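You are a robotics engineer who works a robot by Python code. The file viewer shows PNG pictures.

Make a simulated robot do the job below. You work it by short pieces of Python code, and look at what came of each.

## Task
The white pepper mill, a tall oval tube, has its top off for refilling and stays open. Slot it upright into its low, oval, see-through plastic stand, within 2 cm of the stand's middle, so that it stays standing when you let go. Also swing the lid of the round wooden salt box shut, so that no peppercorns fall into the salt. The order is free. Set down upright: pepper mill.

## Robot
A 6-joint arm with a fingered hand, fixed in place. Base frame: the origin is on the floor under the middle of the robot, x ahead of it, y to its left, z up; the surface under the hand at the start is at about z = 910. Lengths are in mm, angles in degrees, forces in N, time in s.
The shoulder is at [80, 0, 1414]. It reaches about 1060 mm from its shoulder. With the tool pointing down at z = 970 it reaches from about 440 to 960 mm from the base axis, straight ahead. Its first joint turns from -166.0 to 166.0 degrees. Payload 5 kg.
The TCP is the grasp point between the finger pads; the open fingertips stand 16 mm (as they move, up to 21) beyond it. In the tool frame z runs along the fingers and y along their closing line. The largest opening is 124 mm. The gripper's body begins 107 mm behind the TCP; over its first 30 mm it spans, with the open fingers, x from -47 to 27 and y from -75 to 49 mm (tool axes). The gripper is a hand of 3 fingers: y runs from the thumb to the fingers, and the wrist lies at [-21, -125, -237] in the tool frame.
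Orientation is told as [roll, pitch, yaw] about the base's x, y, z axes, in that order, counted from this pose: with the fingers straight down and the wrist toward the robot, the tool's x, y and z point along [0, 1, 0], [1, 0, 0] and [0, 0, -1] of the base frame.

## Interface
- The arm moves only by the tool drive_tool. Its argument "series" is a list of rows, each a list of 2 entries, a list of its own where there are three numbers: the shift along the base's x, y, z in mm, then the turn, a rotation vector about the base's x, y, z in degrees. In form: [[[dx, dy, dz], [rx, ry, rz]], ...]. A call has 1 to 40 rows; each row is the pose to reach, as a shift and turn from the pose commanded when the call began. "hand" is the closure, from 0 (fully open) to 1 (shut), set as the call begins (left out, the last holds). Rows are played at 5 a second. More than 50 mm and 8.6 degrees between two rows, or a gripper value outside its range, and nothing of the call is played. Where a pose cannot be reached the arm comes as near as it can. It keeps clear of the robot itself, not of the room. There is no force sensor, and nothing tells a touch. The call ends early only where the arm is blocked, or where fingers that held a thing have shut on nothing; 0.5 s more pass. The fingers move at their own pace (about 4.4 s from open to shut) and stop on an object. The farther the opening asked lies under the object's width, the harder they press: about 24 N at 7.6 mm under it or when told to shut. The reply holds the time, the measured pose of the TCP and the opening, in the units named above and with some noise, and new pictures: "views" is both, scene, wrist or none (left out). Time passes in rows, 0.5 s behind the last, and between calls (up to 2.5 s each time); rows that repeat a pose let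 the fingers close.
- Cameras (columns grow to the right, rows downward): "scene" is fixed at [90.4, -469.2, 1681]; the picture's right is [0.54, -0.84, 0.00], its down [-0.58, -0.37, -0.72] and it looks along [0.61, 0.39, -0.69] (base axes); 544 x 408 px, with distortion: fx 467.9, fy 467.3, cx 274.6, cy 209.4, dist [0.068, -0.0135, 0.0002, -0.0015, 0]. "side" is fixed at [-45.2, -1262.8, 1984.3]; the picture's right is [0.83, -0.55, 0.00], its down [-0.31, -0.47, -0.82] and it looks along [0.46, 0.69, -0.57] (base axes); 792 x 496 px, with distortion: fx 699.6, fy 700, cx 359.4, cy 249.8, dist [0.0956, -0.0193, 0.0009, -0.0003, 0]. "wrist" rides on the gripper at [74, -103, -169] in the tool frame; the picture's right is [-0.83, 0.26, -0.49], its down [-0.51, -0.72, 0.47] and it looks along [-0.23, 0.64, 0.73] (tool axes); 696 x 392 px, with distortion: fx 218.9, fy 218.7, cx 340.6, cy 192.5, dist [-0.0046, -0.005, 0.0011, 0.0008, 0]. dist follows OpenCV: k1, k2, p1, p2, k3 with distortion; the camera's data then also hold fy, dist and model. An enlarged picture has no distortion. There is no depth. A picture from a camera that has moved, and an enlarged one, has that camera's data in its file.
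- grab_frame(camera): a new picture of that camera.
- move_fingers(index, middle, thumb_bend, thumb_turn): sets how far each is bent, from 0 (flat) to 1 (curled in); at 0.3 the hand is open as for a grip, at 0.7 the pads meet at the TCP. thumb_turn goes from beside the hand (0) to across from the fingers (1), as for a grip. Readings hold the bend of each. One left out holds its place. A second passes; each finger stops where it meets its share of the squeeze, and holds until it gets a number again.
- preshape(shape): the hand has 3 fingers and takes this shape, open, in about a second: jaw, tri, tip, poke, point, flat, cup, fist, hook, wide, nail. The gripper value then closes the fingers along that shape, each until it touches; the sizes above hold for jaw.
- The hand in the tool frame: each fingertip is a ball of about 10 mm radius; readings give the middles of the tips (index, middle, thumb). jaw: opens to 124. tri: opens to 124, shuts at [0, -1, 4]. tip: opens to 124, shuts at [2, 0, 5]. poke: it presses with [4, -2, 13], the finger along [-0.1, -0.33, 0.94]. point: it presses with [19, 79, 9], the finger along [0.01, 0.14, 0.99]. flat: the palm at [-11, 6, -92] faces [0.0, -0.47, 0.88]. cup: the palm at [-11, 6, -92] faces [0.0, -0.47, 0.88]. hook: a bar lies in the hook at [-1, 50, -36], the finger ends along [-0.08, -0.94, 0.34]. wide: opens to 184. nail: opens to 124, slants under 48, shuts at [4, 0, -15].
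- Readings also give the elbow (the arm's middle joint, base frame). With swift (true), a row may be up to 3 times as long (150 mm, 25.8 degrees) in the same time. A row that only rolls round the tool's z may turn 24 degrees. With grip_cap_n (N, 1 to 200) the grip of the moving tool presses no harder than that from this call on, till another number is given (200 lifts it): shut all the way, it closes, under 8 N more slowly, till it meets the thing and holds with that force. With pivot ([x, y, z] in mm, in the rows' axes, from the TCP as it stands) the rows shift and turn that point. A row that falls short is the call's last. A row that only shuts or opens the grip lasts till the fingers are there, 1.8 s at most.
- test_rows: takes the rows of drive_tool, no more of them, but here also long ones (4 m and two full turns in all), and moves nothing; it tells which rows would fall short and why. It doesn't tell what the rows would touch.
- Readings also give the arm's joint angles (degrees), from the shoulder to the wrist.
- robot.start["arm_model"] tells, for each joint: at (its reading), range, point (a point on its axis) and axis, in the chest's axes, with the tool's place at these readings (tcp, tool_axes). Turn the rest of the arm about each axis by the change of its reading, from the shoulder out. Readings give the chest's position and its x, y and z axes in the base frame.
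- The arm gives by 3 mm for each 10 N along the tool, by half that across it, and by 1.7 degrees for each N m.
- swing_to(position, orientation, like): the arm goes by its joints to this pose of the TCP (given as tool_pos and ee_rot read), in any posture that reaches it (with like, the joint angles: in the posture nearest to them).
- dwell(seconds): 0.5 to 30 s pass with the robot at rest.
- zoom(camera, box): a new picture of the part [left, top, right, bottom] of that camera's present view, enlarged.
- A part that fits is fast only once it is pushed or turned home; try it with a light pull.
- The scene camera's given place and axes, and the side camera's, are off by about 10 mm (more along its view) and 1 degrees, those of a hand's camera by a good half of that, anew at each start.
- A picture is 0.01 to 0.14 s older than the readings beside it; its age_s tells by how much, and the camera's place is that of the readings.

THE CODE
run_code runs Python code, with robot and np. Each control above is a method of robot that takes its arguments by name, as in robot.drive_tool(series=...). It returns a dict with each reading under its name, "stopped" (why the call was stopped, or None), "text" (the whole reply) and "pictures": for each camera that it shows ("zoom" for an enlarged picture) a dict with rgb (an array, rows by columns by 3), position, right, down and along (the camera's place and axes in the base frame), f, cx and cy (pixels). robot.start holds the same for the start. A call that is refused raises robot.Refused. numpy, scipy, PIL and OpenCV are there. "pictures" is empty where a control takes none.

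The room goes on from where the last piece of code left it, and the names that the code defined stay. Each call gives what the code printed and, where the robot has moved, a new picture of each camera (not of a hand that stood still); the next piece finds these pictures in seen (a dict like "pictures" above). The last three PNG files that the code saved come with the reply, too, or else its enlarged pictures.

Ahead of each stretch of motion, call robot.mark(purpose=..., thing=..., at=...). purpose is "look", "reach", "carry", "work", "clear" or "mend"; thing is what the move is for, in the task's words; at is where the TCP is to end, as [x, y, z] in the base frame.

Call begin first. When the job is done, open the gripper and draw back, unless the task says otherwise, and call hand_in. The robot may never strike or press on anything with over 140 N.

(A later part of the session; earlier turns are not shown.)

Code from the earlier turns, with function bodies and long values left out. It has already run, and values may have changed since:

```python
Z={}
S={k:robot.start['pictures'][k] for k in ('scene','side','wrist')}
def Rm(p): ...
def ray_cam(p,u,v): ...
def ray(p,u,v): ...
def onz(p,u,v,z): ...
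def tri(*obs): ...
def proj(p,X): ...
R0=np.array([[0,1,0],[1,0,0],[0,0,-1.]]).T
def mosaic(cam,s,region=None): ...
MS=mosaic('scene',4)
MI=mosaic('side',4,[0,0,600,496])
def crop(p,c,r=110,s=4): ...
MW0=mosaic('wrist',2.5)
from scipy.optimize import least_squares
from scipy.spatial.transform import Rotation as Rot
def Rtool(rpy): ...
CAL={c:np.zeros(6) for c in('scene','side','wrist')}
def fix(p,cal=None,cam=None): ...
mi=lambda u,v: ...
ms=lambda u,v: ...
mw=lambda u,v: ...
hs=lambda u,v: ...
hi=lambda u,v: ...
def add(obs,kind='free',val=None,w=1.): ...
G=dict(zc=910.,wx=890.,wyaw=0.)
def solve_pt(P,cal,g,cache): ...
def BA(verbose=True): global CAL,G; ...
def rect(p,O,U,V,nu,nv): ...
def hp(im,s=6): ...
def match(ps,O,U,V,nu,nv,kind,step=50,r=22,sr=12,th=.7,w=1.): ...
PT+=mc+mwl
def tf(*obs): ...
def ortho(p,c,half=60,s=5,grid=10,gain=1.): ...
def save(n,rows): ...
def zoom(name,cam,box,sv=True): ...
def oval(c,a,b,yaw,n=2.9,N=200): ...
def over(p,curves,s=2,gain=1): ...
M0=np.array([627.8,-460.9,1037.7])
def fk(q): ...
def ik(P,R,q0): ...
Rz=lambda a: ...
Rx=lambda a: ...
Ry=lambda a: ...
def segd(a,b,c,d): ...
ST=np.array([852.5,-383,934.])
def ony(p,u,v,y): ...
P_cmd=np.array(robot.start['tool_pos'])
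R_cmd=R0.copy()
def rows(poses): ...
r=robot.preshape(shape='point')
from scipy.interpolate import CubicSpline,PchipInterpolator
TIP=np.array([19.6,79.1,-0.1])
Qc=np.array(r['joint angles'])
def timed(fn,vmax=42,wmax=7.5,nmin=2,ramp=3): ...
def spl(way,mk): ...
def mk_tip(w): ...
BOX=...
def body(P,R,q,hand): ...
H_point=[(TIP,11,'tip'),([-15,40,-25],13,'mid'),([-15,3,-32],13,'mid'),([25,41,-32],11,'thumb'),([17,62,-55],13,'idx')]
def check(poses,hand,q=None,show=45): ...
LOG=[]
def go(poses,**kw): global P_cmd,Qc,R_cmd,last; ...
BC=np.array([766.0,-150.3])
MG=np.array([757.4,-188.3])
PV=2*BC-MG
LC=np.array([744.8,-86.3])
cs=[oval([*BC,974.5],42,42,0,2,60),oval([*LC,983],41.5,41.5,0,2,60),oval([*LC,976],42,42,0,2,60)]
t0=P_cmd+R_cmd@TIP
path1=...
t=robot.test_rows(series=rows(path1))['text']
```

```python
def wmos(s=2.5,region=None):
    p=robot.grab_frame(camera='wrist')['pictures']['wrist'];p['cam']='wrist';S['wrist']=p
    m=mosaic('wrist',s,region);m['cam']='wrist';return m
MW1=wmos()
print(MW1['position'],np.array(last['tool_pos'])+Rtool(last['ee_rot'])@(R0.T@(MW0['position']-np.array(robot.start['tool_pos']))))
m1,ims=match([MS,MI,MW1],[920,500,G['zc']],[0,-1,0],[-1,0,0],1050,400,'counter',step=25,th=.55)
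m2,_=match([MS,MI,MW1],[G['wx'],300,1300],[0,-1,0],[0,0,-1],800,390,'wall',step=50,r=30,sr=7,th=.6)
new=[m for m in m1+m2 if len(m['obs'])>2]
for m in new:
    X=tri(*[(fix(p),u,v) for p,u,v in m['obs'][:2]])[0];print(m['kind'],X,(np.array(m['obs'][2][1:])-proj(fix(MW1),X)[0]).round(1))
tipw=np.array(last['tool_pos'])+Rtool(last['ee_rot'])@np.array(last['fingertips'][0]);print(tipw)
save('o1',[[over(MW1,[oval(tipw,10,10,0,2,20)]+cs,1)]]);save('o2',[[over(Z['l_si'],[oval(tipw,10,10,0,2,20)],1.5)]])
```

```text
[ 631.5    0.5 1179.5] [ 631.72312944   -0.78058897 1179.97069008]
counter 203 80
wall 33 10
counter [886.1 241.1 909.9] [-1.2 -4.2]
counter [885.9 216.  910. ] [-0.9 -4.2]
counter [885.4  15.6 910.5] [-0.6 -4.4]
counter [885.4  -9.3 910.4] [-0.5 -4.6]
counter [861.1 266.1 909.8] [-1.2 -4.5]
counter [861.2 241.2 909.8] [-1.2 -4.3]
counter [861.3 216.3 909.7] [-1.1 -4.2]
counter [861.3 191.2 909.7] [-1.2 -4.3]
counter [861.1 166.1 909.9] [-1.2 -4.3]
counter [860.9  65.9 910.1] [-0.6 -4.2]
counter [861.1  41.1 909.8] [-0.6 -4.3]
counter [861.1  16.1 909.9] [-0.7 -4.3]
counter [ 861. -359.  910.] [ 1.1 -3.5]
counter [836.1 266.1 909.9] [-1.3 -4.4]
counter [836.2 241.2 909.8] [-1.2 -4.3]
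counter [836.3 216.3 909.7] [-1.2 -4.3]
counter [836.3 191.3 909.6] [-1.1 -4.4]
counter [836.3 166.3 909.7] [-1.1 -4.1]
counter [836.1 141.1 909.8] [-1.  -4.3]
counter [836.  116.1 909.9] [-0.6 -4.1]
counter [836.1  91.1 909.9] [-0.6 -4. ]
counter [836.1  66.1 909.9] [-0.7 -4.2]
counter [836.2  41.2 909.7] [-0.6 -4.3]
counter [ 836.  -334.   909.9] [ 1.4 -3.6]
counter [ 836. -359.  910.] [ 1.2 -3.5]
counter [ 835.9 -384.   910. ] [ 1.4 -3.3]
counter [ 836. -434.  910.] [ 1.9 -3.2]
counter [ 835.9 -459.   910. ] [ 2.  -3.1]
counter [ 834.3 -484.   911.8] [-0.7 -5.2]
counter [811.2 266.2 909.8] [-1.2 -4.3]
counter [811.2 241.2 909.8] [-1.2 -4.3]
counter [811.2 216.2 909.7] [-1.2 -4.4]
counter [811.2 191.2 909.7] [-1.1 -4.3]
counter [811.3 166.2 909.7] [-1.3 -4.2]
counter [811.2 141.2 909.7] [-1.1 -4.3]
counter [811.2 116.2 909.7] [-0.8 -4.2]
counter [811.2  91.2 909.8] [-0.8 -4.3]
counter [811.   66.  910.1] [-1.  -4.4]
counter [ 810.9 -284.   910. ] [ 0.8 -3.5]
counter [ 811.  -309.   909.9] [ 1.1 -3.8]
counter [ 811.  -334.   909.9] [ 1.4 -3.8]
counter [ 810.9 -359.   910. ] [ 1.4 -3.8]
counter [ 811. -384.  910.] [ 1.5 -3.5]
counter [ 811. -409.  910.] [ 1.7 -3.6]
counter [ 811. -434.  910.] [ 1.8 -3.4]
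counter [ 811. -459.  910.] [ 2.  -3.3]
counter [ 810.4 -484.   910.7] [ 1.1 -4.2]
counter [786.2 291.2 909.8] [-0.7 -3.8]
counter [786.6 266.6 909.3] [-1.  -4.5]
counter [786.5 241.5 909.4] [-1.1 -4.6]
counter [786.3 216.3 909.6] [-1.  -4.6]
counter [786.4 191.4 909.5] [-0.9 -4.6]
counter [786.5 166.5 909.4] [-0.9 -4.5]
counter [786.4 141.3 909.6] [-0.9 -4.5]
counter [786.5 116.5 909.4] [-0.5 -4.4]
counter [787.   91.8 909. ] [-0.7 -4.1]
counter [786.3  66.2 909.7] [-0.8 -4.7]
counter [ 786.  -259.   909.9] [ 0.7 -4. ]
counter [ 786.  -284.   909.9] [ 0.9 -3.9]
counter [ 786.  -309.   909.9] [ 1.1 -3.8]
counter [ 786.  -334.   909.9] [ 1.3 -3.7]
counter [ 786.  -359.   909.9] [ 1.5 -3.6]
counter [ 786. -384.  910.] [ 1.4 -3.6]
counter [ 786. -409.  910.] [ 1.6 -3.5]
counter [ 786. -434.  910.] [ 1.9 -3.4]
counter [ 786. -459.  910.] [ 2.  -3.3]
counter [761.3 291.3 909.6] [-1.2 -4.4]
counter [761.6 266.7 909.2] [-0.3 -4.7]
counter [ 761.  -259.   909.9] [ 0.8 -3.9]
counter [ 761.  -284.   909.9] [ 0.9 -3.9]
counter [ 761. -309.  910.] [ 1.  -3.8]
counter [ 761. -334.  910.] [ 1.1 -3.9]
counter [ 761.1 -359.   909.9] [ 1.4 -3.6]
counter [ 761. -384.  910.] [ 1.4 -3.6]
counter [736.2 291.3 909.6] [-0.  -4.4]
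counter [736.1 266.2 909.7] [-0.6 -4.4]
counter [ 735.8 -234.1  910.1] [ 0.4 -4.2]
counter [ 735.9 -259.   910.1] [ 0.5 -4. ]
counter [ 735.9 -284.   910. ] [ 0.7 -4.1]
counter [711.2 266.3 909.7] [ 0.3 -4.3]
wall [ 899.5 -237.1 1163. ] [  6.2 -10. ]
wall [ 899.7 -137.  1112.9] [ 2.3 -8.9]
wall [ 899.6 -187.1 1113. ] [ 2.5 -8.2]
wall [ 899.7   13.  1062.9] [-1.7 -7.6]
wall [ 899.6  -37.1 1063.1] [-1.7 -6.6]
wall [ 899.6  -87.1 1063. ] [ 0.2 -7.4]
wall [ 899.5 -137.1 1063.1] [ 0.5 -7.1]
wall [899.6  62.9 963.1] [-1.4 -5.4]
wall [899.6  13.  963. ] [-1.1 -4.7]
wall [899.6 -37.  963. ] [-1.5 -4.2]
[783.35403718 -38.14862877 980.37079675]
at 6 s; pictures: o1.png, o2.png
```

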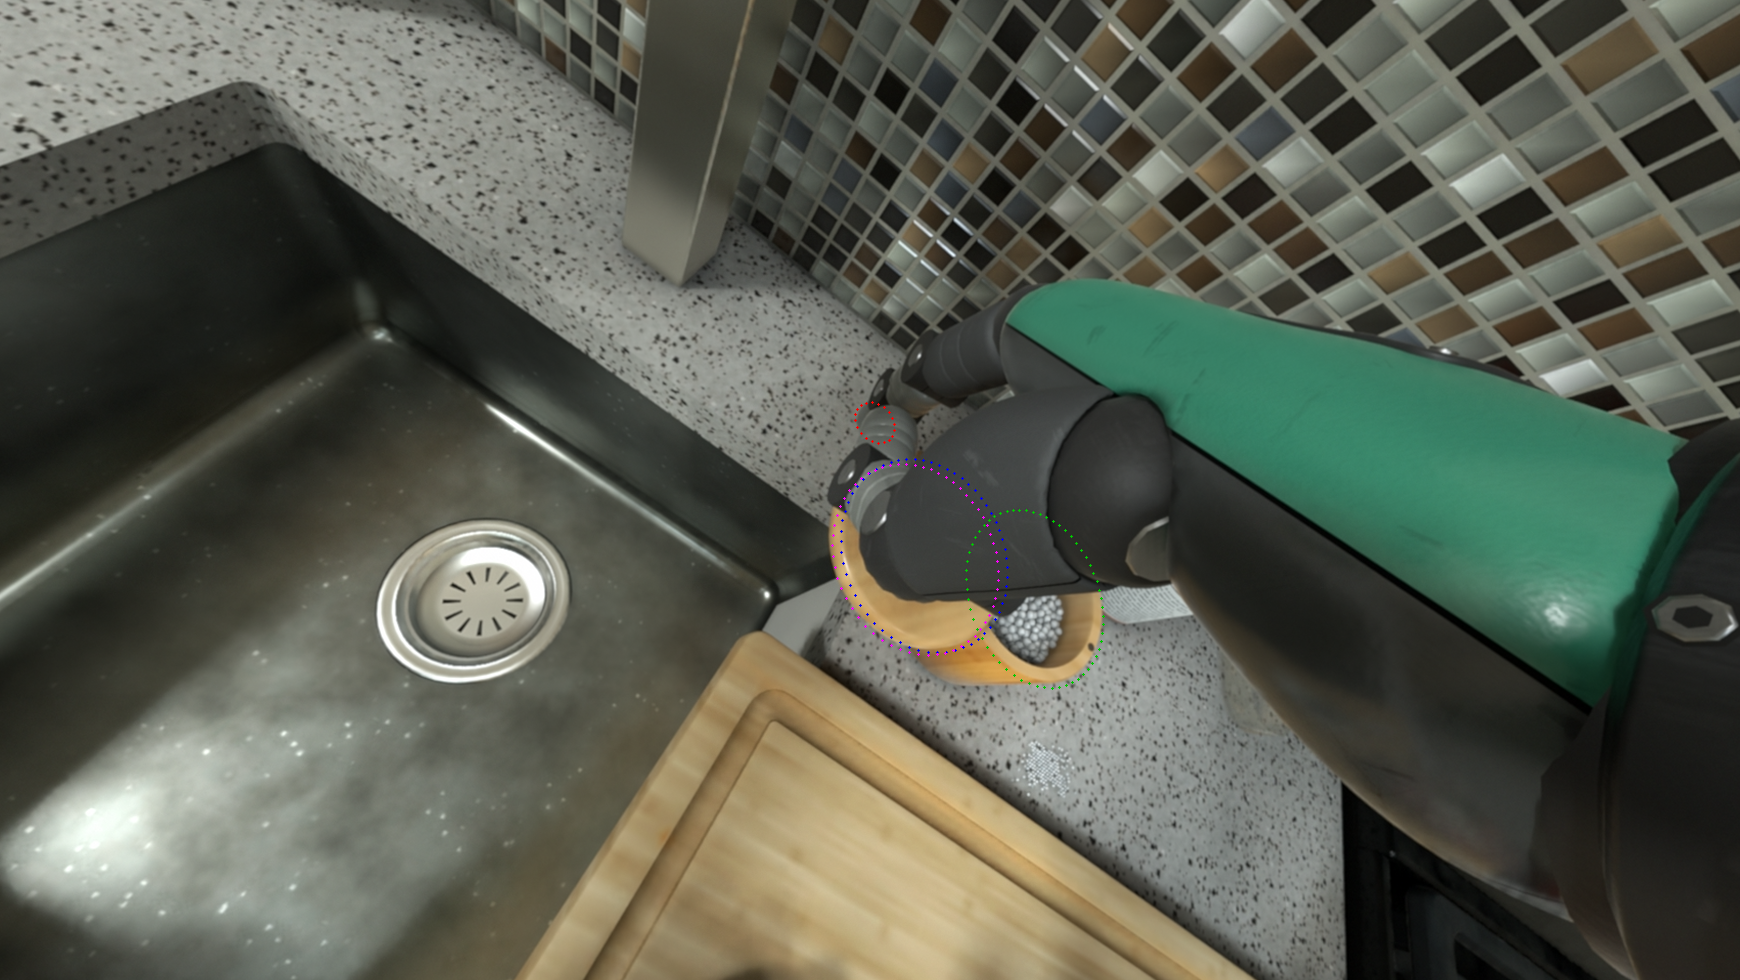

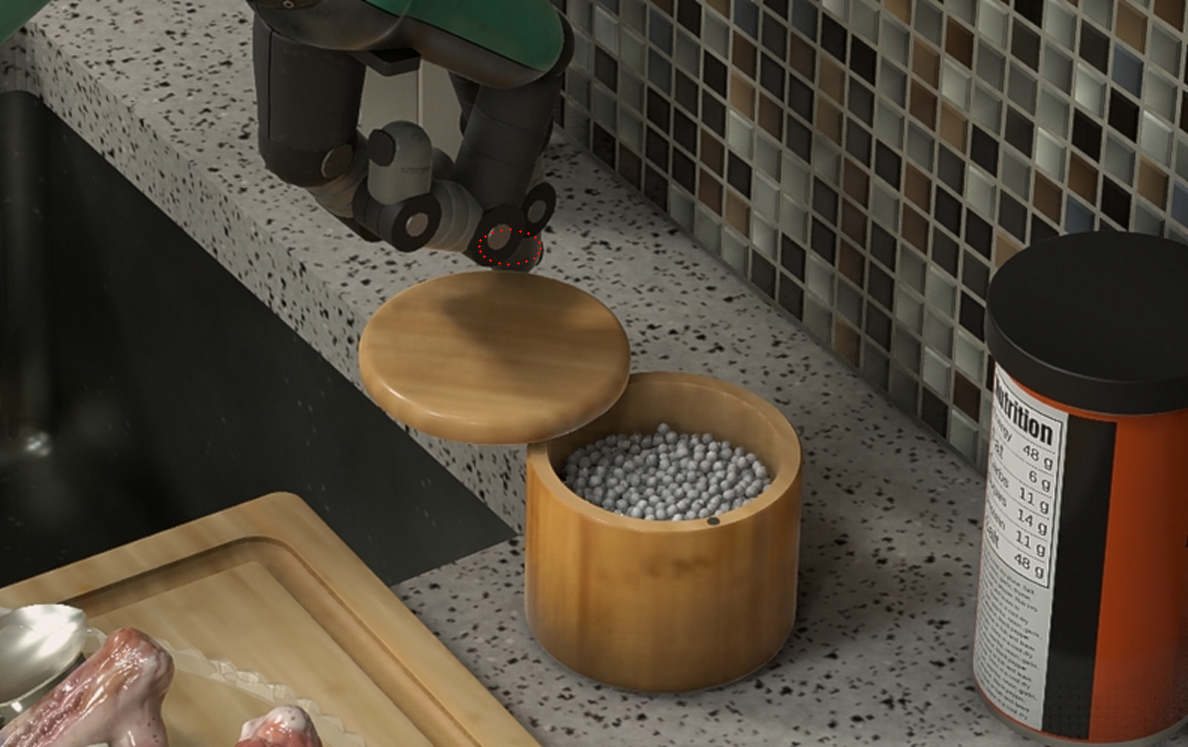

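```python
MW0['view']='w0';MW1['view']='w1';CAL['w0']=np.zeros(6);CAL['w1']=np.zeros(6)
def fix(p,cal=None,cam=None):
    cal=cal or CAL;d=cal[cam or p['cam']]+(cal[p['view']] if 'view' in p else 0);R=Rm(p);q=dict(p)
    u,_,vt=np.linalg.svd(R);R=u@vt
    q['position']=np.array(p['position'])+R.T@d[:3];R2=Rot.from_rotvec(np.radians(d[3:])).as_matrix()@R
    q['right'],q['down'],q['along']=R2;return q
def BA(verbose=False):
    global CAL,G
    ks=list(CAL)
    def un(x):return {c:x[6*i:6*i+6] for i,c in enumerate(ks)},dict(zc=x[-3],wx=x[-2],wyaw=x[-1])
    def res(x):
        cal,g=un(x);cache={}
        r=[solve_pt(P,cal,g,cache)[1] for P in PT]
        r+=[cal['scene']/[7,7,12,.7,.7,.7],cal['side']/[7,7,12,.7,.7,.7],cal['wrist']/[4,4,6,.4,.4,.4],[(g['zc']-910)/4,(g['wx']-890)/100,g['wyaw']/.2]]+[cal[c]/[.7,.7,.7,.15,.15,.15] for c in ks[3:]]
        return np.concatenate(r)
    x=np.r_[np.concatenate([CAL[c] for c in ks]),G['zc'],G['wx'],G['wyaw']]
    cache={}
    for P in PT:P['X']=solve_pt(P,*un(x),cache)[0]
    s=least_squares(res,x,loss='soft_l1',f_scale=1.,x_scale=np.r_[[5,5,5,.3,.3,.3]*len(ks),5,5,.5],max_nfev=15);x=s.x
    CAL,G=un(x);cache={}
    for P in PT:P['X'],P['r']=solve_pt(P,CAL,G,cache)
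    print({c:v.round(2) for c,v in CAL.items()},G,s.cost,len(s.fun))
    print('sd',np.sqrt(np.diag(np.linalg.inv(s.jac.T@s.jac))).round(2))
    for P in PT:
        if P['kind'] in('known','line') or verbose and not P.get('auto'):print(P['kind'],P['X'].round(1),P['r'].round(1))
KEY={n:[(p,*proj(fix(p),X)[0]) for p in(MS,MI)] for n,X in dict(BC=[*BC,974.5],MG=[*MG,974.5],LC=[*LC,980],M0=M0,ST=ST).items()}
PT+=new[::2]
PT.append(dict(obs=[(Z['c'],386,217),(Z['salt_si'],503,293),(MW1,1091,647)],kind='free',val=None,w=1.))
BA()
for n,o in KEY.items():print(n,tf(*o))
```

```text
{'scene': array([ 5.33, -1.25,  7.35, -1.17,  0.84,  0.16]), 'side': array([-3.63, -0.08,  1.29, -0.05, -0.09,  0.46]), 'wrist': array([ 0.02,  4.23,  6.54,  0.12,  0.6 , -0.06]), 'w0': array([ 0.02, -0.15, -0.04, -0.03, -0.02,  0.01]), 'w1': array([-0.02,  0.25,  0.1 ,  0.05,  0.07, -0.02])} {'zc': np.float64(910.5486138135816), 'wx': np.float64(899.5709906258365), 'wyaw': np.float64(0.04835252555419512)} 21.785960194982597 1204
sd [2.6  1.44 2.75 0.08 0.1  0.08 3.81 1.53 4.55 0.05 0.1  0.08 1.68 1.56 1.52 0.16 0.16 0.15 0.65 0.69 0.61 0.13 0.13 0.11 0.65 0.72 0.62 0.13 0.13 0.11 1.3
 1.83 0.11]
known [ 555.   440.3 1129.4] [ 0.   0.4 -0.6  0.2  0.1 -0.3  0.1 -0.   0.4]
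known [ 699.3  425.  1126.9] [ 0.3  0.5 -0.   0.3  0.2 -0.3 -0.1  0.3  0.5]
line [ 125.5  -46.3 1413.6] [ 0.  -0.2 -0.1 -0.1 -0.3]
line [ 336.7  180.3 1135.3] [-0.3 -0.2  0.2  0.2  0.3  0.3  0.2]
line [ 519.1  384.4 1381.3] [-0.  -0.  -0.  -0.  -0.1]
BC (array([ 766.6, -148.3,  974.9]), [0.0, 0.0])
MG (array([ 758.1, -186.2,  974.9]), [0.0, 0.0])
LC (array([745.3, -84.5, 980.4]), [0.0, 0.0])
M0 (array([ 629.4, -458.3, 1037.8]), [0.0, 0.0])
ST (array([ 853.4, -380.1,  934.4]), [0.0, 0.0])
at 6 s; pictures: none, as the robot has not moved
```

```python
TIP=np.array([19.5,77.,.4]);H_point[0]=(TIP,11,'tip')
BC=np.array([766.6,-148.3]);MG=np.array([758.1,-186.2]);PV=2*BC-MG
def tip_at(a,gap=52.):
    a=np.radians(a);return PV+39*np.array([np.cos(a),np.sin(a)])-gap*np.array([-np.sin(a),np.cos(a)])
t0=P_cmd+R_cmd@TIP
way=[[*t0,10,6]]+[[*tip_at(a),978.3,10,6-(a-139)/118*14] for a in np.linspace(139,243,12)]
path2=timed(spl(way,mk_tip),vmax=8,ramp=2)
check(path2,H_point)
robot.mark(purpose='work',thing='lid of the salt box',at=list(map(float,path2[-1][0].round())))
go(path2);zoom('l_sc','scene',[260,180,360,270]);zoom('l_si','side',[335,240,415,310]);
```

```text
16 rows; qmin [  10.2   20.5    0.    96.3    5.  -103.8  -13.4] qmax [ 17.1  28.8   0.  109.9   7.4 -98.9  -8.4] maxstep [0.8 1.  0.  1.8 0.4 0.6 0.9]
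{('bowl', 'elbow'): (22, 15), ('bowl', 'fore'): (30, 15), ('board', 'tip'): (41, 13), ('salt', 'tip'): (2, 15), ('bowl', 'mid'): (17, 15), ('salt', 'mid'): (19, 5), ('salt', 'thumb'): (41, 15), ('salt', 'idx'): (40, 15)}
clock: 9.2
tool_pos: [635.1, -131.9, 992.7]
ee_rot: [0.0, 9.9, -6.1]
finger_gap: 0.1
shape: point
bend: [0.28, 1.0, 1.0, 0.87]
fingertips: [[19.5, 77.0, 0.4], [-13.9, -9.6, -70.0], [23.2, 37.6, -31.6]]
joint angles: [17.1, 21.2, 0.0, 109.1, 5.2, -103.5, -8.5]
elbow: [264.4, -54.2, 1045.0]
joints allow a turn about the tool's z of: [60.0, -50.0]
chest position: [0.9, -0.7, 1413.5]
chest axes: [[1.0, 0.0, 0.0], [0.0, 1.0, 0.0001], [0.0, -0.0001, 1.0]]
stopped None err [1.5 0.7 0.6] [-0.01 -0.1   0.24]
at 9 s; pictures: scene, wrist, side, l_sc.png, l_si.png
```

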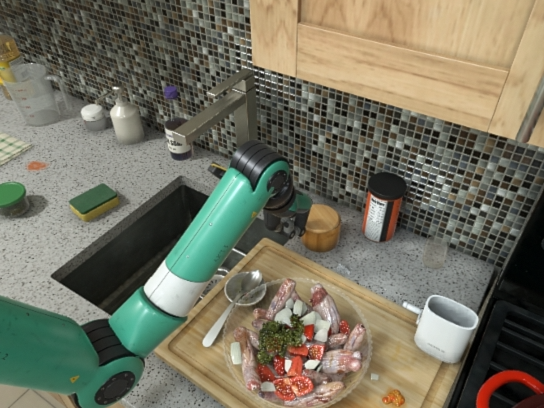

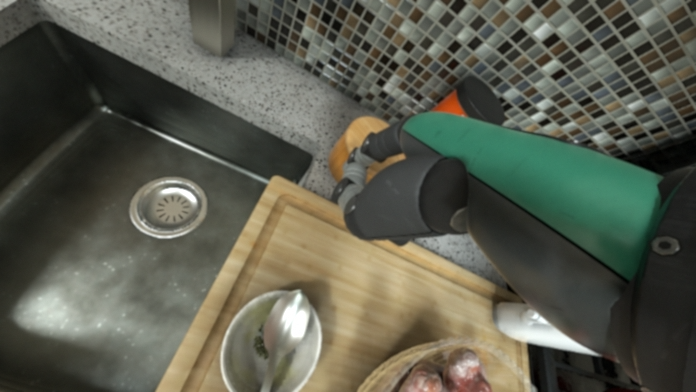

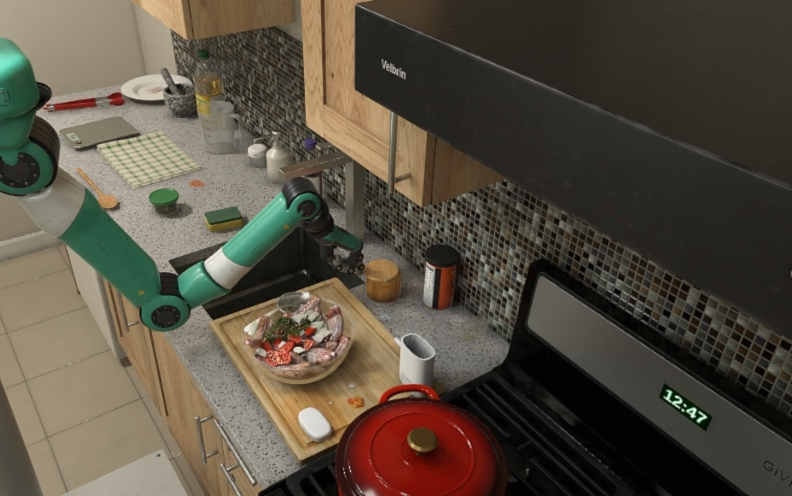

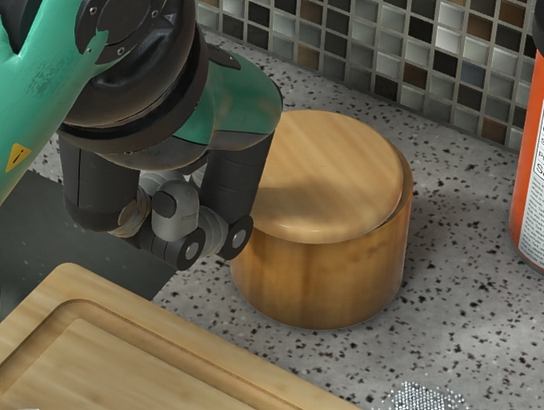

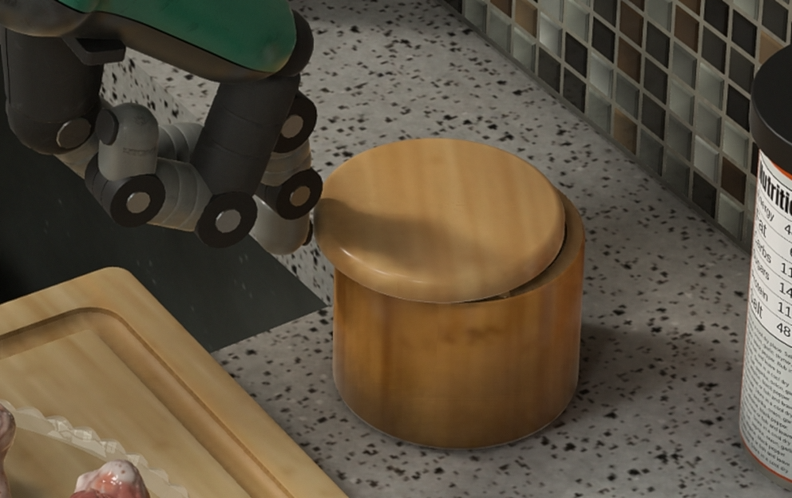

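```python
def lidc(a):a=np.radians(a);return PV+39*np.array([np.cos(a),np.sin(a)])
cs=[oval([*lidc(a),z],42.3,42.3,0,2,90) for a,z in((247,976.8),(247,984),(257.3,976.8))]
save('o1',[[over(Z['l_si'],cs,2)]]);save('o2',[[over(Z['l_sc'],cs,2)]])
print(np.array(last['tool_pos'])+Rtool(last['ee_rot'])@TIP,P_cmd+R_cmd@TIP)
```

```text
[ 712.52769896 -120.56359517  979.06741555] [ 711.06203125 -121.54174846  978.3       ]
at 9 s; pictures: o1.png, o2.png
```

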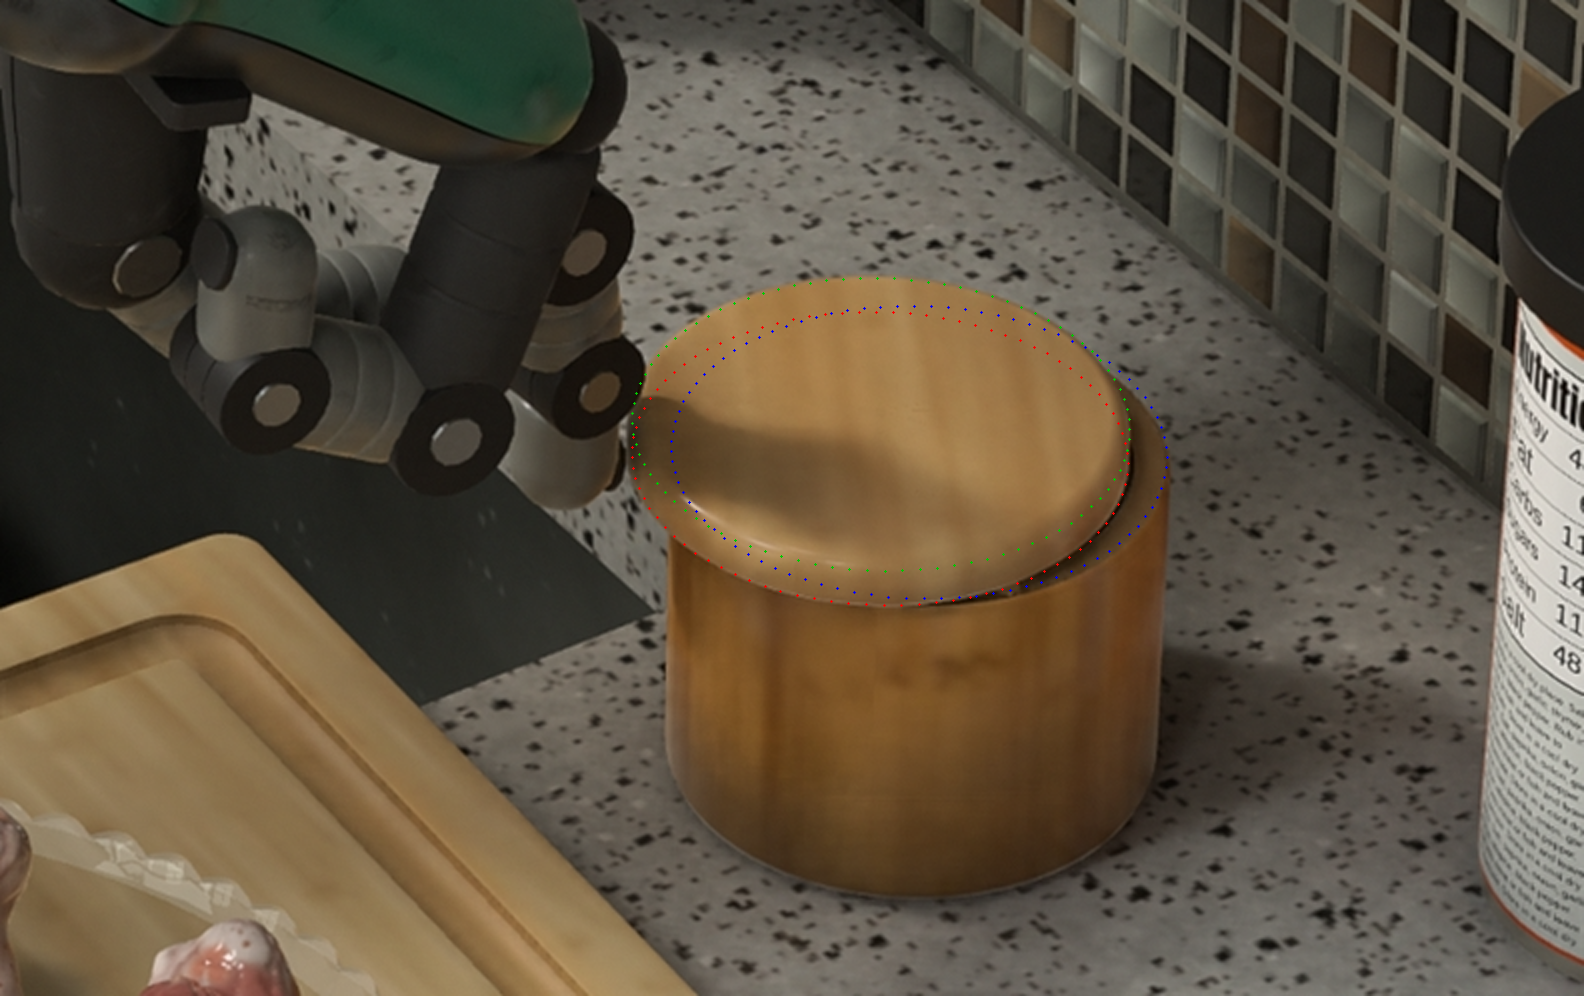

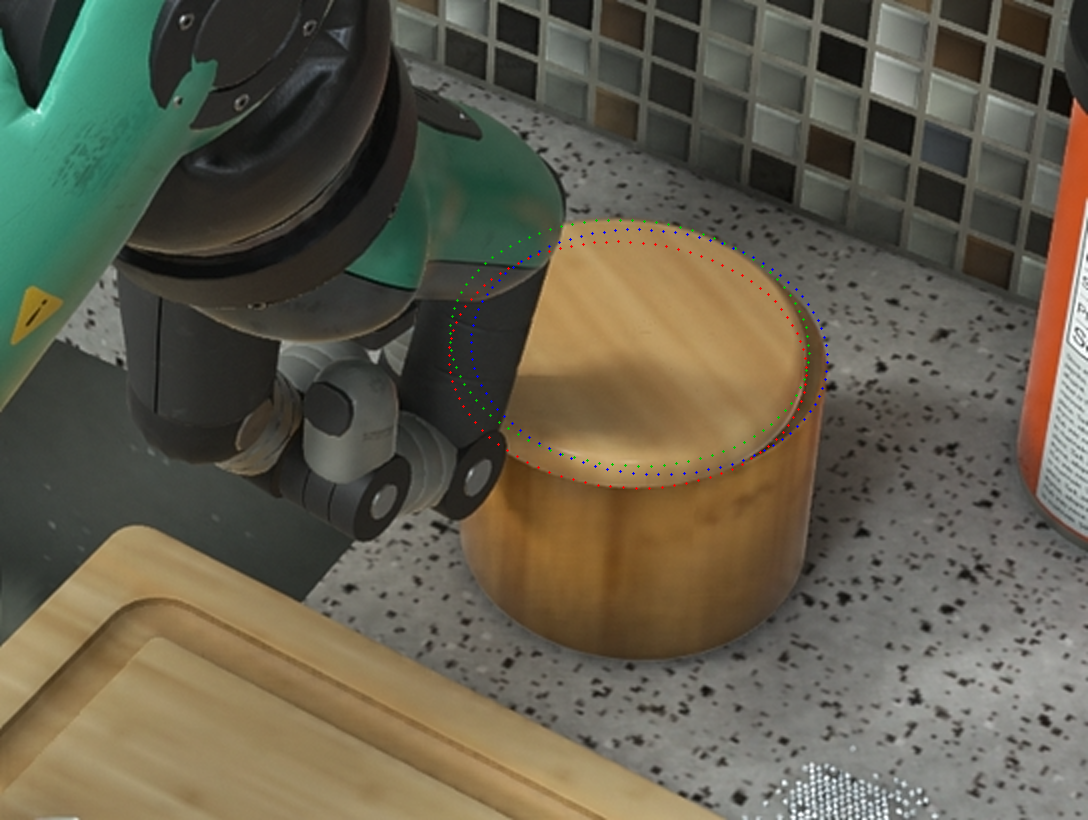

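```python
p3=[mk_tip(np.array([*tip_at(a),978.3,10,-6.35])) for a in(246.5,250,252.3,253.5)]
robot.mark(purpose='work',thing='lid of the salt box',at=list(map(float,p3[-1][0].round())))
go(p3);zoom('l_sc','scene',[260,180,360,270],0);zoom('l_si','side',[335,240,415,310],0)
cs=[oval([*lidc(a),z],42.3,42.3,0,2,60) for a,z in((257.3,976.8),(257.3,984))]
save('o1',[[over(Z['l_si'],cs,1.5)]]);save('o2',[[over(Z['l_sc'],cs,2)]])
```

```text
clock: 10.4
tool_pos: [638.1, -145.4, 993.1]
ee_rot: [-0.1, 9.9, -6.1]
finger_gap: 0.1
shape: point
bend: [0.28, 1.0, 1.0, 0.87]
fingertips: [[19.5, 77.0, 0.4], [-13.9, -9.6, -70.0], [23.2, 37.6, -31.6]]
joint angles: [18.4, 21.9, 0.0, 107.9, 5.7, -103.2, -9.6]
elbow: [261.0, -58.4, 1042.2]
joints allow a turn about the tool's z of: [60.0, -60.0]
chest position: [0.9, -0.6, 1413.5]
chest axes: [[1.0, 0.0, 0.0], [0.0, 1.0, 0.0], [0.0, 0.0, 1.0]]
stopped None err [ 1.4 -1.4  1. ] [-0.11 -0.09  0.27]
at 10 s; pictures: scene, wrist, side, o1.png, o2.png
```

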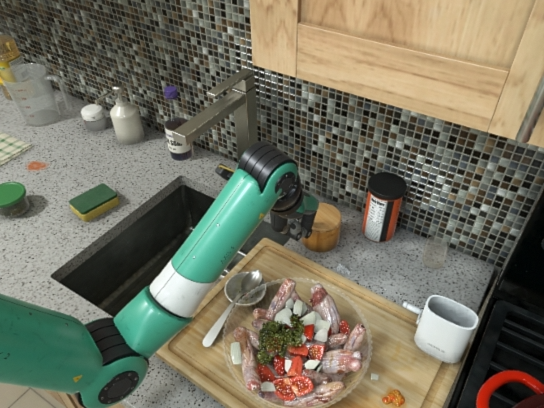

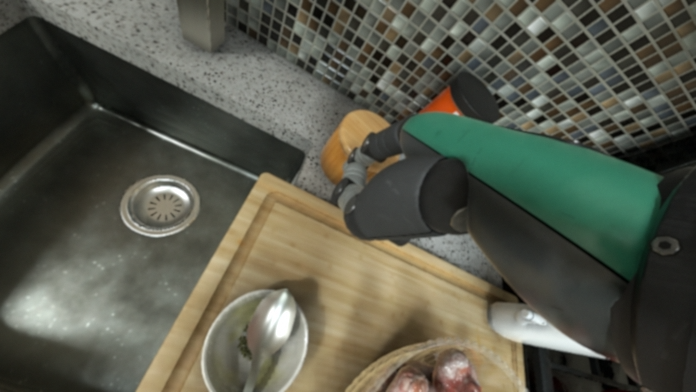

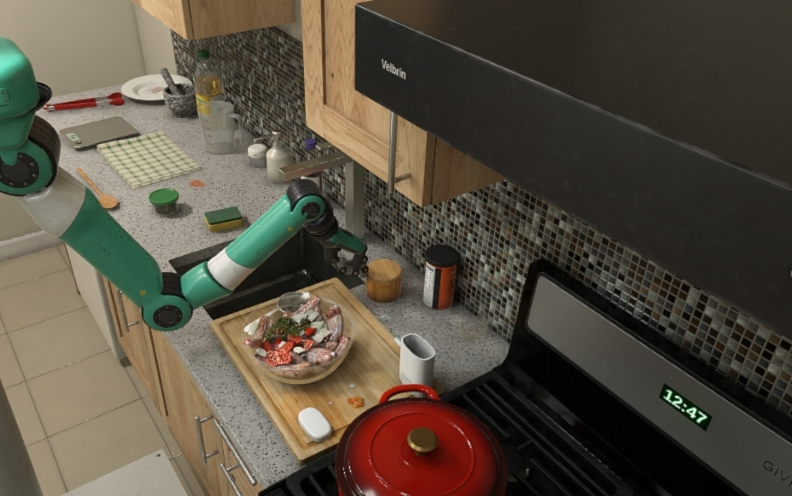

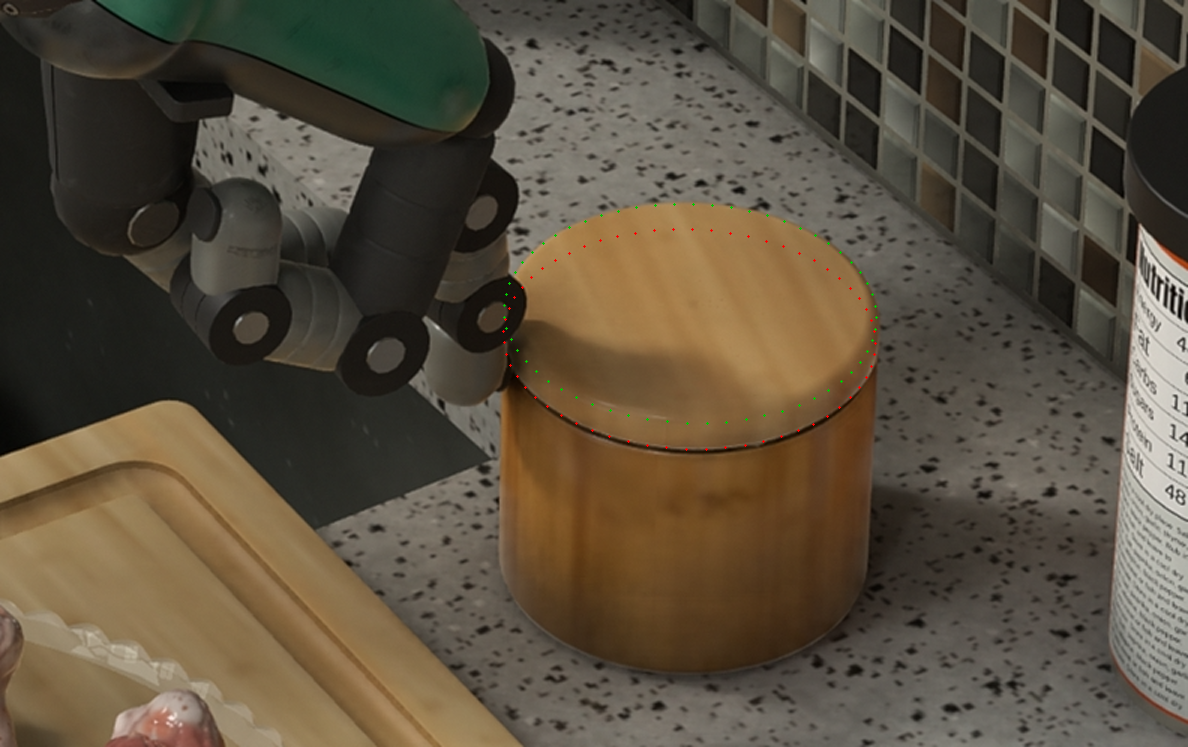

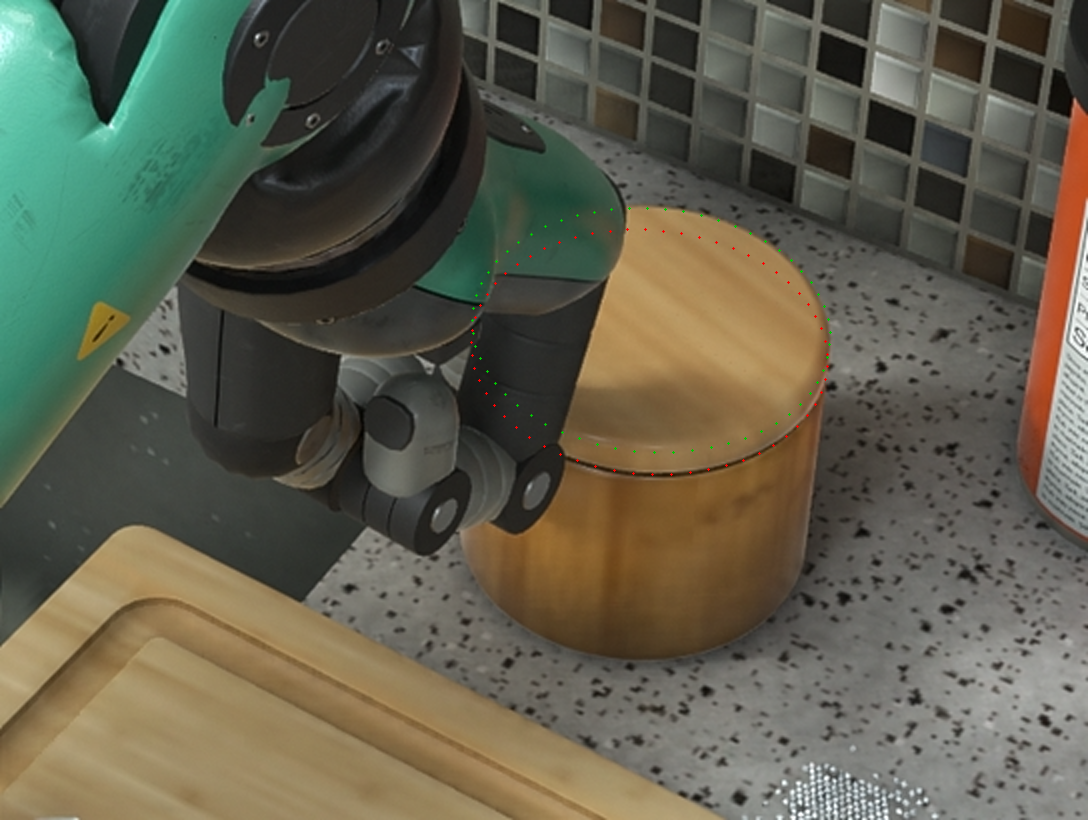

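```python
M0=tf(*KEY['M0'])[0]
BOX['mill']=([M0[0]-23.5,M0[1]-40.5,928],[M0[0]+23.5,M0[1]+40.5,1038]);BOX['crank']=([620,-418,965],[640,-383,1010])
def mk(w): return np.array(w[:3]),Rz(w[5])@Ry(w[4])@Rx(w[3])@R0
def H_jaw(g):
    h=g/2+10
    return [([9,h,7],11,'idx'),([-16,h,7],11,'mid'),([0,-h,5],11,'thumb'),([9,.8*h+12,-16],13,'idx'),([-16,.8*h+24,-15],13,'mid'),([-16,.5*h+43,-51],14,'mid'),([0,-.8*h-5,-24],14,'thumb'),([0,-.4*h-21,-65],17,'thumb')]
LEAN=45;Pg=np.array([M0[0]-.7,M0[1]+3.5,1011.5])
wa=[[*P_cmd,0,10,-6.35],[632,-146,1010,0,8,-8],[665,-180,1068,6,0,-28]]
pa=timed(spl(wa,mk),vmax=30,ramp=2);qa=check(pa,H_point)
wb=[wa[-1],[700,-260,1078,20,0,-72],[690,-335,1075,36,0,-120],[648,-395,1058,45,0,-156],[631,-430,1032,LEAN,0,-174],[*Pg,LEAN,0,-180.3]]
pb=timed(spl(wb,mk),wmax=8.,ramp=3);qb=check(pb,H_jaw(105),qa)
print(robot.test_rows(series=rows(pa+pb))['text'])
print(tf(ms(892,1370),mi(846,1170)))
for P,R in pb[-8:]:print(P.round(),Rot.from_matrix(R@R0.T).as_euler('xyz',degrees=True).round())
```

```text
5 rows; qmin [  18.5   21.3    0.   110.7   -0.3 -104.4   -8.5] qmax [  19.7   24.5    0.   115.7    5.4 -101.1   10.2] maxstep [0.5 1.2 0.  3.6 1.8 1.6 5.9]
{('bowl', 'elbow'): (20, 0), ('bowl', 'fore'): (28, 0), ('salt', 'tip'): (5, 0), ('bowl', 'mid'): (15, 0)}
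22 rows; qmin [  14.9   24.8    0.    36.2  -59.6 -113.3   12.4] qmax [ 22.   54.1   0.  113.5  -1.1 -95.6 163.6] maxstep [ 1.7  5.1  0.  11.9  4.5  3.2  9.1]
{('bowl', 'upper'): (39, 17), ('bowl', 'elbow'): (23, 6), ('cab', 'fore'): (41, 3), ('bowl', 'fore'): (37, 16), ('cab', 'wrist'): (39, 3), ('bowl', 'palm'): (10, 21), ('mill', 'palm'): (20, 21), ('crank', 'palm'): (37, 21), ('bowl', 'idx'): (35, 19), ('mill', 'idx'): (13, 17), ('bowl', 'mid'): (4, 20), ('mill', 'mid'): (3, 16), ('crank', 'mid'): (31, 15), ('bowl', 'thumb'): (18, 0), ('mill', 'thumb'): (14, 21), ('crank', 'thumb'): (38, 21)}
every row is in reach
fingertips at the last pose, as now bent (base frame): [[553.0, -468.0, 1026.0], [639.0, -396.0, 1052.0], [593.0, -449.0, 1052.0]]
(array([ 394.5, -157.9,  972.6]), [15.1, 15.1])
[ 678. -357. 1071.] [  40.    0. -134.]
[ 668. -369. 1068.] [  43.    0. -141.]
[ 657. -383. 1063.] [  44.    0. -149.]
[ 647. -397. 1057.] [  45.    0. -157.]
[ 639. -410. 1048.] [  45.    0. -165.]
[ 632. -427. 1035.] [  45.    0. -173.]
[ 629. -444. 1020.] [  45.    0. -178.]
[ 629. -455. 1012.] [ 45.   0. 180.]
at 10 s; pictures: scene, wrist, side
```

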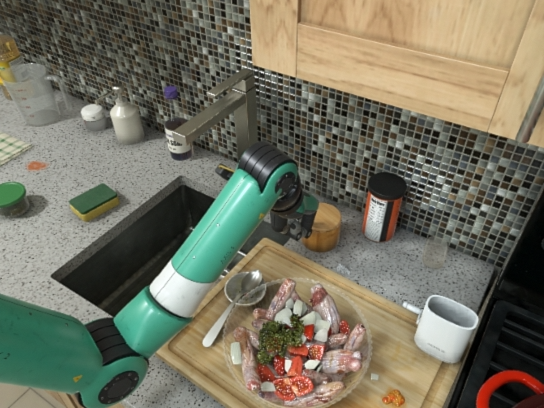

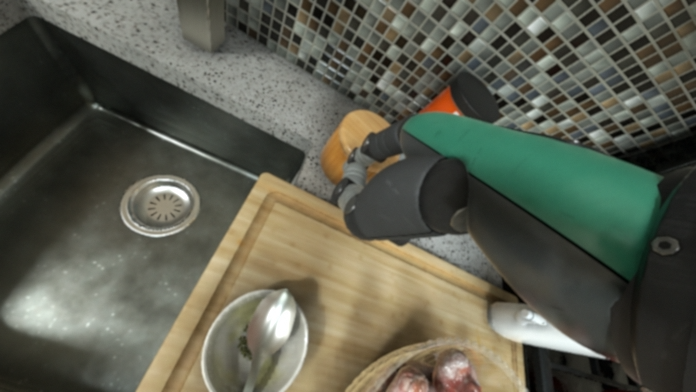

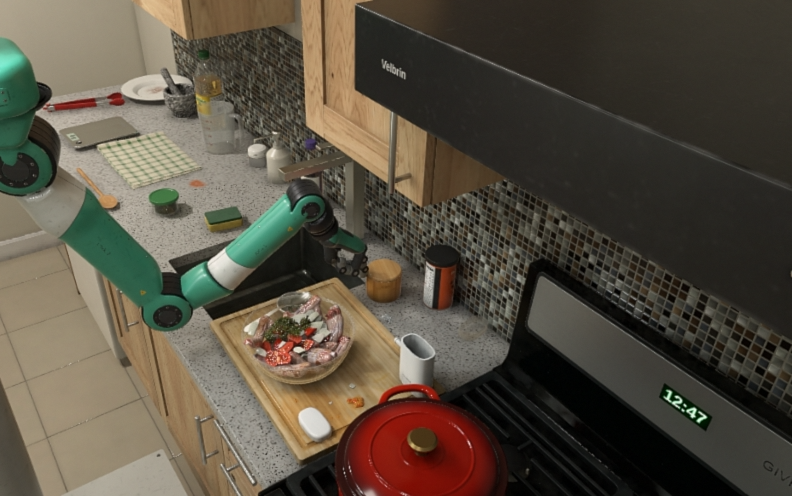

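```python
del BOX['bowl'];CYL={'bowl':([490,-258],128,1033)}
def check(poses,hand,q=None,show=45):
    q=Qc if q is None else q;Q=[];best={}
    for n,(P,R) in enumerate(poses):
        q,e=ik(P,R,q);Q.append(q)
        if e>1:print('ik',n,e)
        for c,rad,nm in body(P,R,q,hand):
            ds={b:np.linalg.norm(np.maximum(0,np.maximum(np.array(lo)-c,c-np.array(hi_))))-rad for b,(lo,hi_) in BOX.items()}
            ds.update({b:np.hypot(max(0,np.linalg.norm(c[:2]-cc)-rr),max(0,c[2]-zt))-rad for b,(cc,rr,zt) in CYL.items()})
            for b,d in ds.items():
                if d<best.get((b,nm),(1e9,))[0]:best[(b,nm)]=(round(d),n)
    Q=np.array(Q);print(len(poses),'rows; qmin',Q.min(0).round(1),'qmax',Q.max(0).round(1),'maxstep',np.abs(np.diff(Q,axis=0)).max(0).round(1) if len(Q)>1 else '')
    print({k_:v for k_,v in best.items() if v[0]<show});return q
wb=[wa[-1],[692,-258,1080,20,0,-72],[672,-330,1078,36,0,-120],[634,-390,1060,45,0,-156],[627.5,-429,1033,LEAN,0,-173.5],[*Pg,LEAN,0,-180.3]]
qa=check(pa,H_point)
pb=timed(spl(wb,mk),wmax=8.,vmax=30,ramp=3);qb=check(pb,H_jaw(105),qa)
```

```text
5 rows; qmin [  18.5   21.3    0.   110.7   -0.3 -104.4   -8.5] qmax [  19.7   24.5    0.   115.7    5.4 -101.1   10.2] maxstep [0.5 1.2 0.  3.6 1.8 1.6 5.9]
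{('bowl', 'elbow'): (38, 0), ('salt', 'tip'): (5, 0), ('bowl', 'mid'): (36, 0)}
23 rows; qmin [  14.8   24.8    0.    36.2  -60.2 -113.4   12.3] qmax [ 22.   54.1   0.  113.6  -1.1 -96.7 163.6] maxstep [ 1.9  5.9  0.  13.3  4.3  3.  10. ]
{('bowl', 'elbow'): (20, 17), ('cab', 'fore'): (41, 4), ('bowl', 'fore'): (28, 17), ('cab', 'wrist'): (39, 4), ('mill', 'palm'): (20, 22), ('crank', 'palm'): (37, 22), ('bowl', 'palm'): (29, 22), ('mill', 'idx'): (21, 16), ('mill', 'mid'): (17, 16), ('crank', 'mid'): (39, 15), ('bowl', 'mid'): (15, 20), ('mill', 'thumb'): (14, 22), ('crank', 'thumb'): (37, 21), ('bowl', 'thumb'): (36, 0)}
at 10 s; pictures: none, as the robot has not moved
```

```python
L=lambda v:list(map(float,np.round(v)))
robot.mark(purpose='clear',thing='lid of the salt box',at=L(pa[-1][0]))
go(pa)
if last['stopped'] is None:
    robot.mark(purpose='reach',thing='pepper mill',at=L(Pg))
    print(robot.preshape(shape='jaw')['text'])
    go(pb,hand=0.12)
    zoom('g_sc','scene',[350,220,520,390]);zoom('g_si','side',[350,280,480,410]);
```

```text
clock: 12.2
tool_pos: [664.4, -179.0, 1068.1]
ee_rot: [6.1, -0.2, -28.0]
finger_gap: 0.1
shape: point
bend: [0.28, 1.0, 1.0, 0.87]
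fingertips: [[19.5, 77.0, 0.4], [-13.9, -9.6, -70.0], [23.2, 37.6, -31.6]]
joint angles: [19.7, 24.4, 0.0, 114.3, -0.2, -101.1, 10.2]
elbow: [276.4, -71.6, 1051.8]
joints allow a turn about the tool's z of: [50.0, -80.0]
chest position: [1.0, -0.6, 1413.5]
chest axes: [[1.0, 0.0, 0.0], [0.0, 1.0, 0.0], [0.0, 0.0, 1.0]]
stopped None err [-0.6  1.   0.1] [-0.01 -0.22  0.  ]
clock: 13.1
tool_pos: [664.3, -179.0, 1068.0]
ee_rot: [6.1, -0.1, -28.0]
finger_gap: 115.2
shape: jaw
bend: [0.3, 0.33, 0.33, 0.96]
fingertips: [[9.1, 71.8, 4.2], [-15.3, 66.8, 5.4], [1.8, -66.2, 4.3]]
joint angles: [19.7, 24.4, 0.0, 114.3, -0.1, -101.1, 10.1]
elbow: [276.4, -71.6, 1051.8]
chest position: [0.9, -0.6, 1413.5]
chest axes: [[1.0, 0.0, 0.0], [0.0, 1.0, 0.0], [0.0, 0.0, 1.0]]
clock: 18.6
tool_pos: [630.7, -455.5, 1014.1]
ee_rot: [44.9, -0.1, 179.6]
finger_gap: 108.0
shape: jaw
bend: [0.35, 0.35, 0.36, 0.98]
fingertips: [[8.0, 63.3, 5.1], [-15.2, 63.8, 5.1], [0.3, -65.5, 2.9]]
joint angles: [22.0, 55.0, 0.0, 34.5, -52.8, -110.4, 164.2]
elbow: [415.9, -135.5, 1207.3]
joints allow a turn about the tool's z of: [10.0, -330.0]
chest position: [1.0, -0.7, 1413.5]
chest axes: [[1.0, 0.0, -0.0001], [0.0, 1.0, 0.0001], [0.0001, -0.0001, 1.0]]
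stopped None err [ 2.  -0.7  2.6] [ 0.1  0.1 -0.1]
at 19 s; pictures: scene, wrist, side, g_sc.png, g_si.png
```

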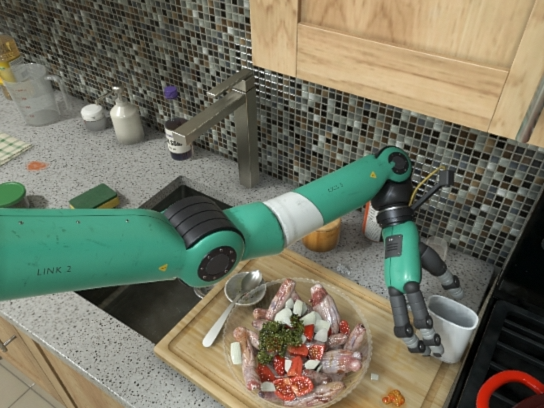

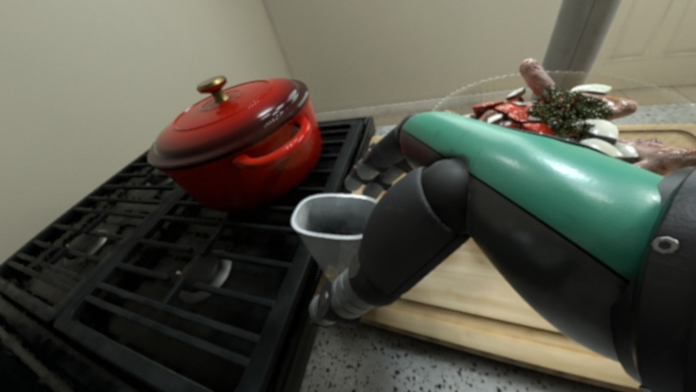

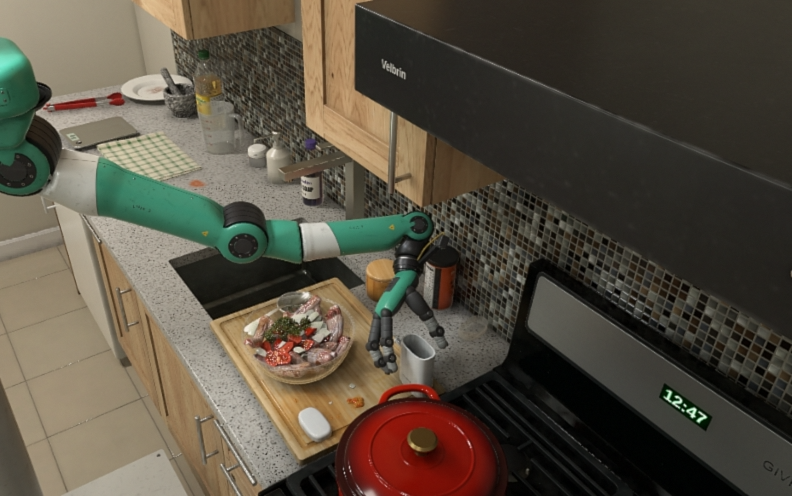

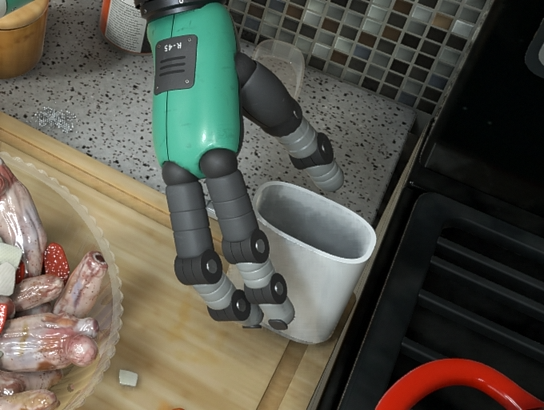

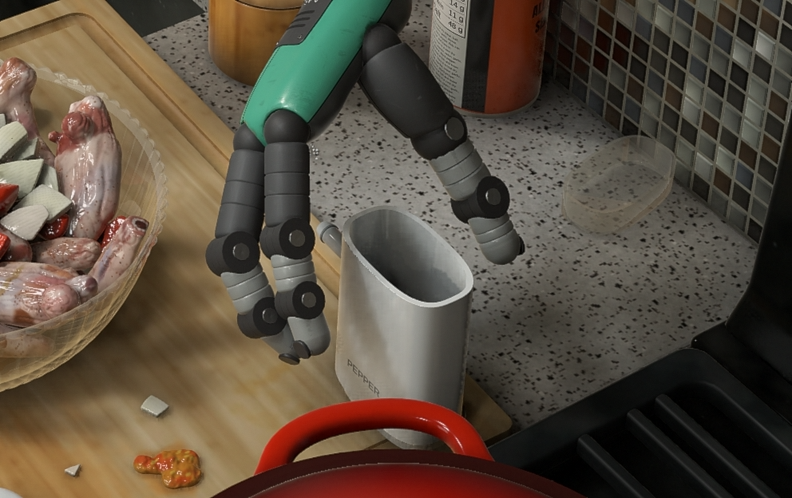

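```python
def tipsw(r): return np.array(r['tool_pos'])+np.array(r['fingertips'])@Rtool(r['ee_rot']).T
def ball(p,c,r=10,N=24):
    o=fix(p)['position'];d=(c-o)/np.linalg.norm(c-o);a=np.cross(d,[0,0,1]);a/=np.linalg.norm(a);b=np.cross(d,a);t=np.linspace(0,2*np.pi,N,endpoint=False)[:,None];return c+r*(np.cos(t)*a+np.sin(t)*b)
rr=robot.grab_frame(camera='wrist');print(rr['text'])
Tw=tipsw(last);print(Tw,M0)
zoom('g_sc','scene',[395,270,490,370],0);zoom('g_si','side',[365,320,455,385],0)
MW2=wmos(3,[230,130,460,392])
for n,p,s in(('o1',Z['g_sc'],2.5),('o2',Z['g_si'],1.7),('o3',MW2,1.5)):
    save(n,[[over(p,[ball(p,c) for c in Tw]+[oval(M0,40.3,23.4,89.7,N=60)],s)]])
```

```text
taken
[[ 567.34049667 -464.32454958 1016.24491558]
 [ 566.92665486 -447.88777565  999.86959275]
 [ 696.17931413 -458.21672385 1012.14325974]] [ 629.4 -458.3 1037.8]
at 19 s; pictures: o1.png, o2.png, o3.png
```

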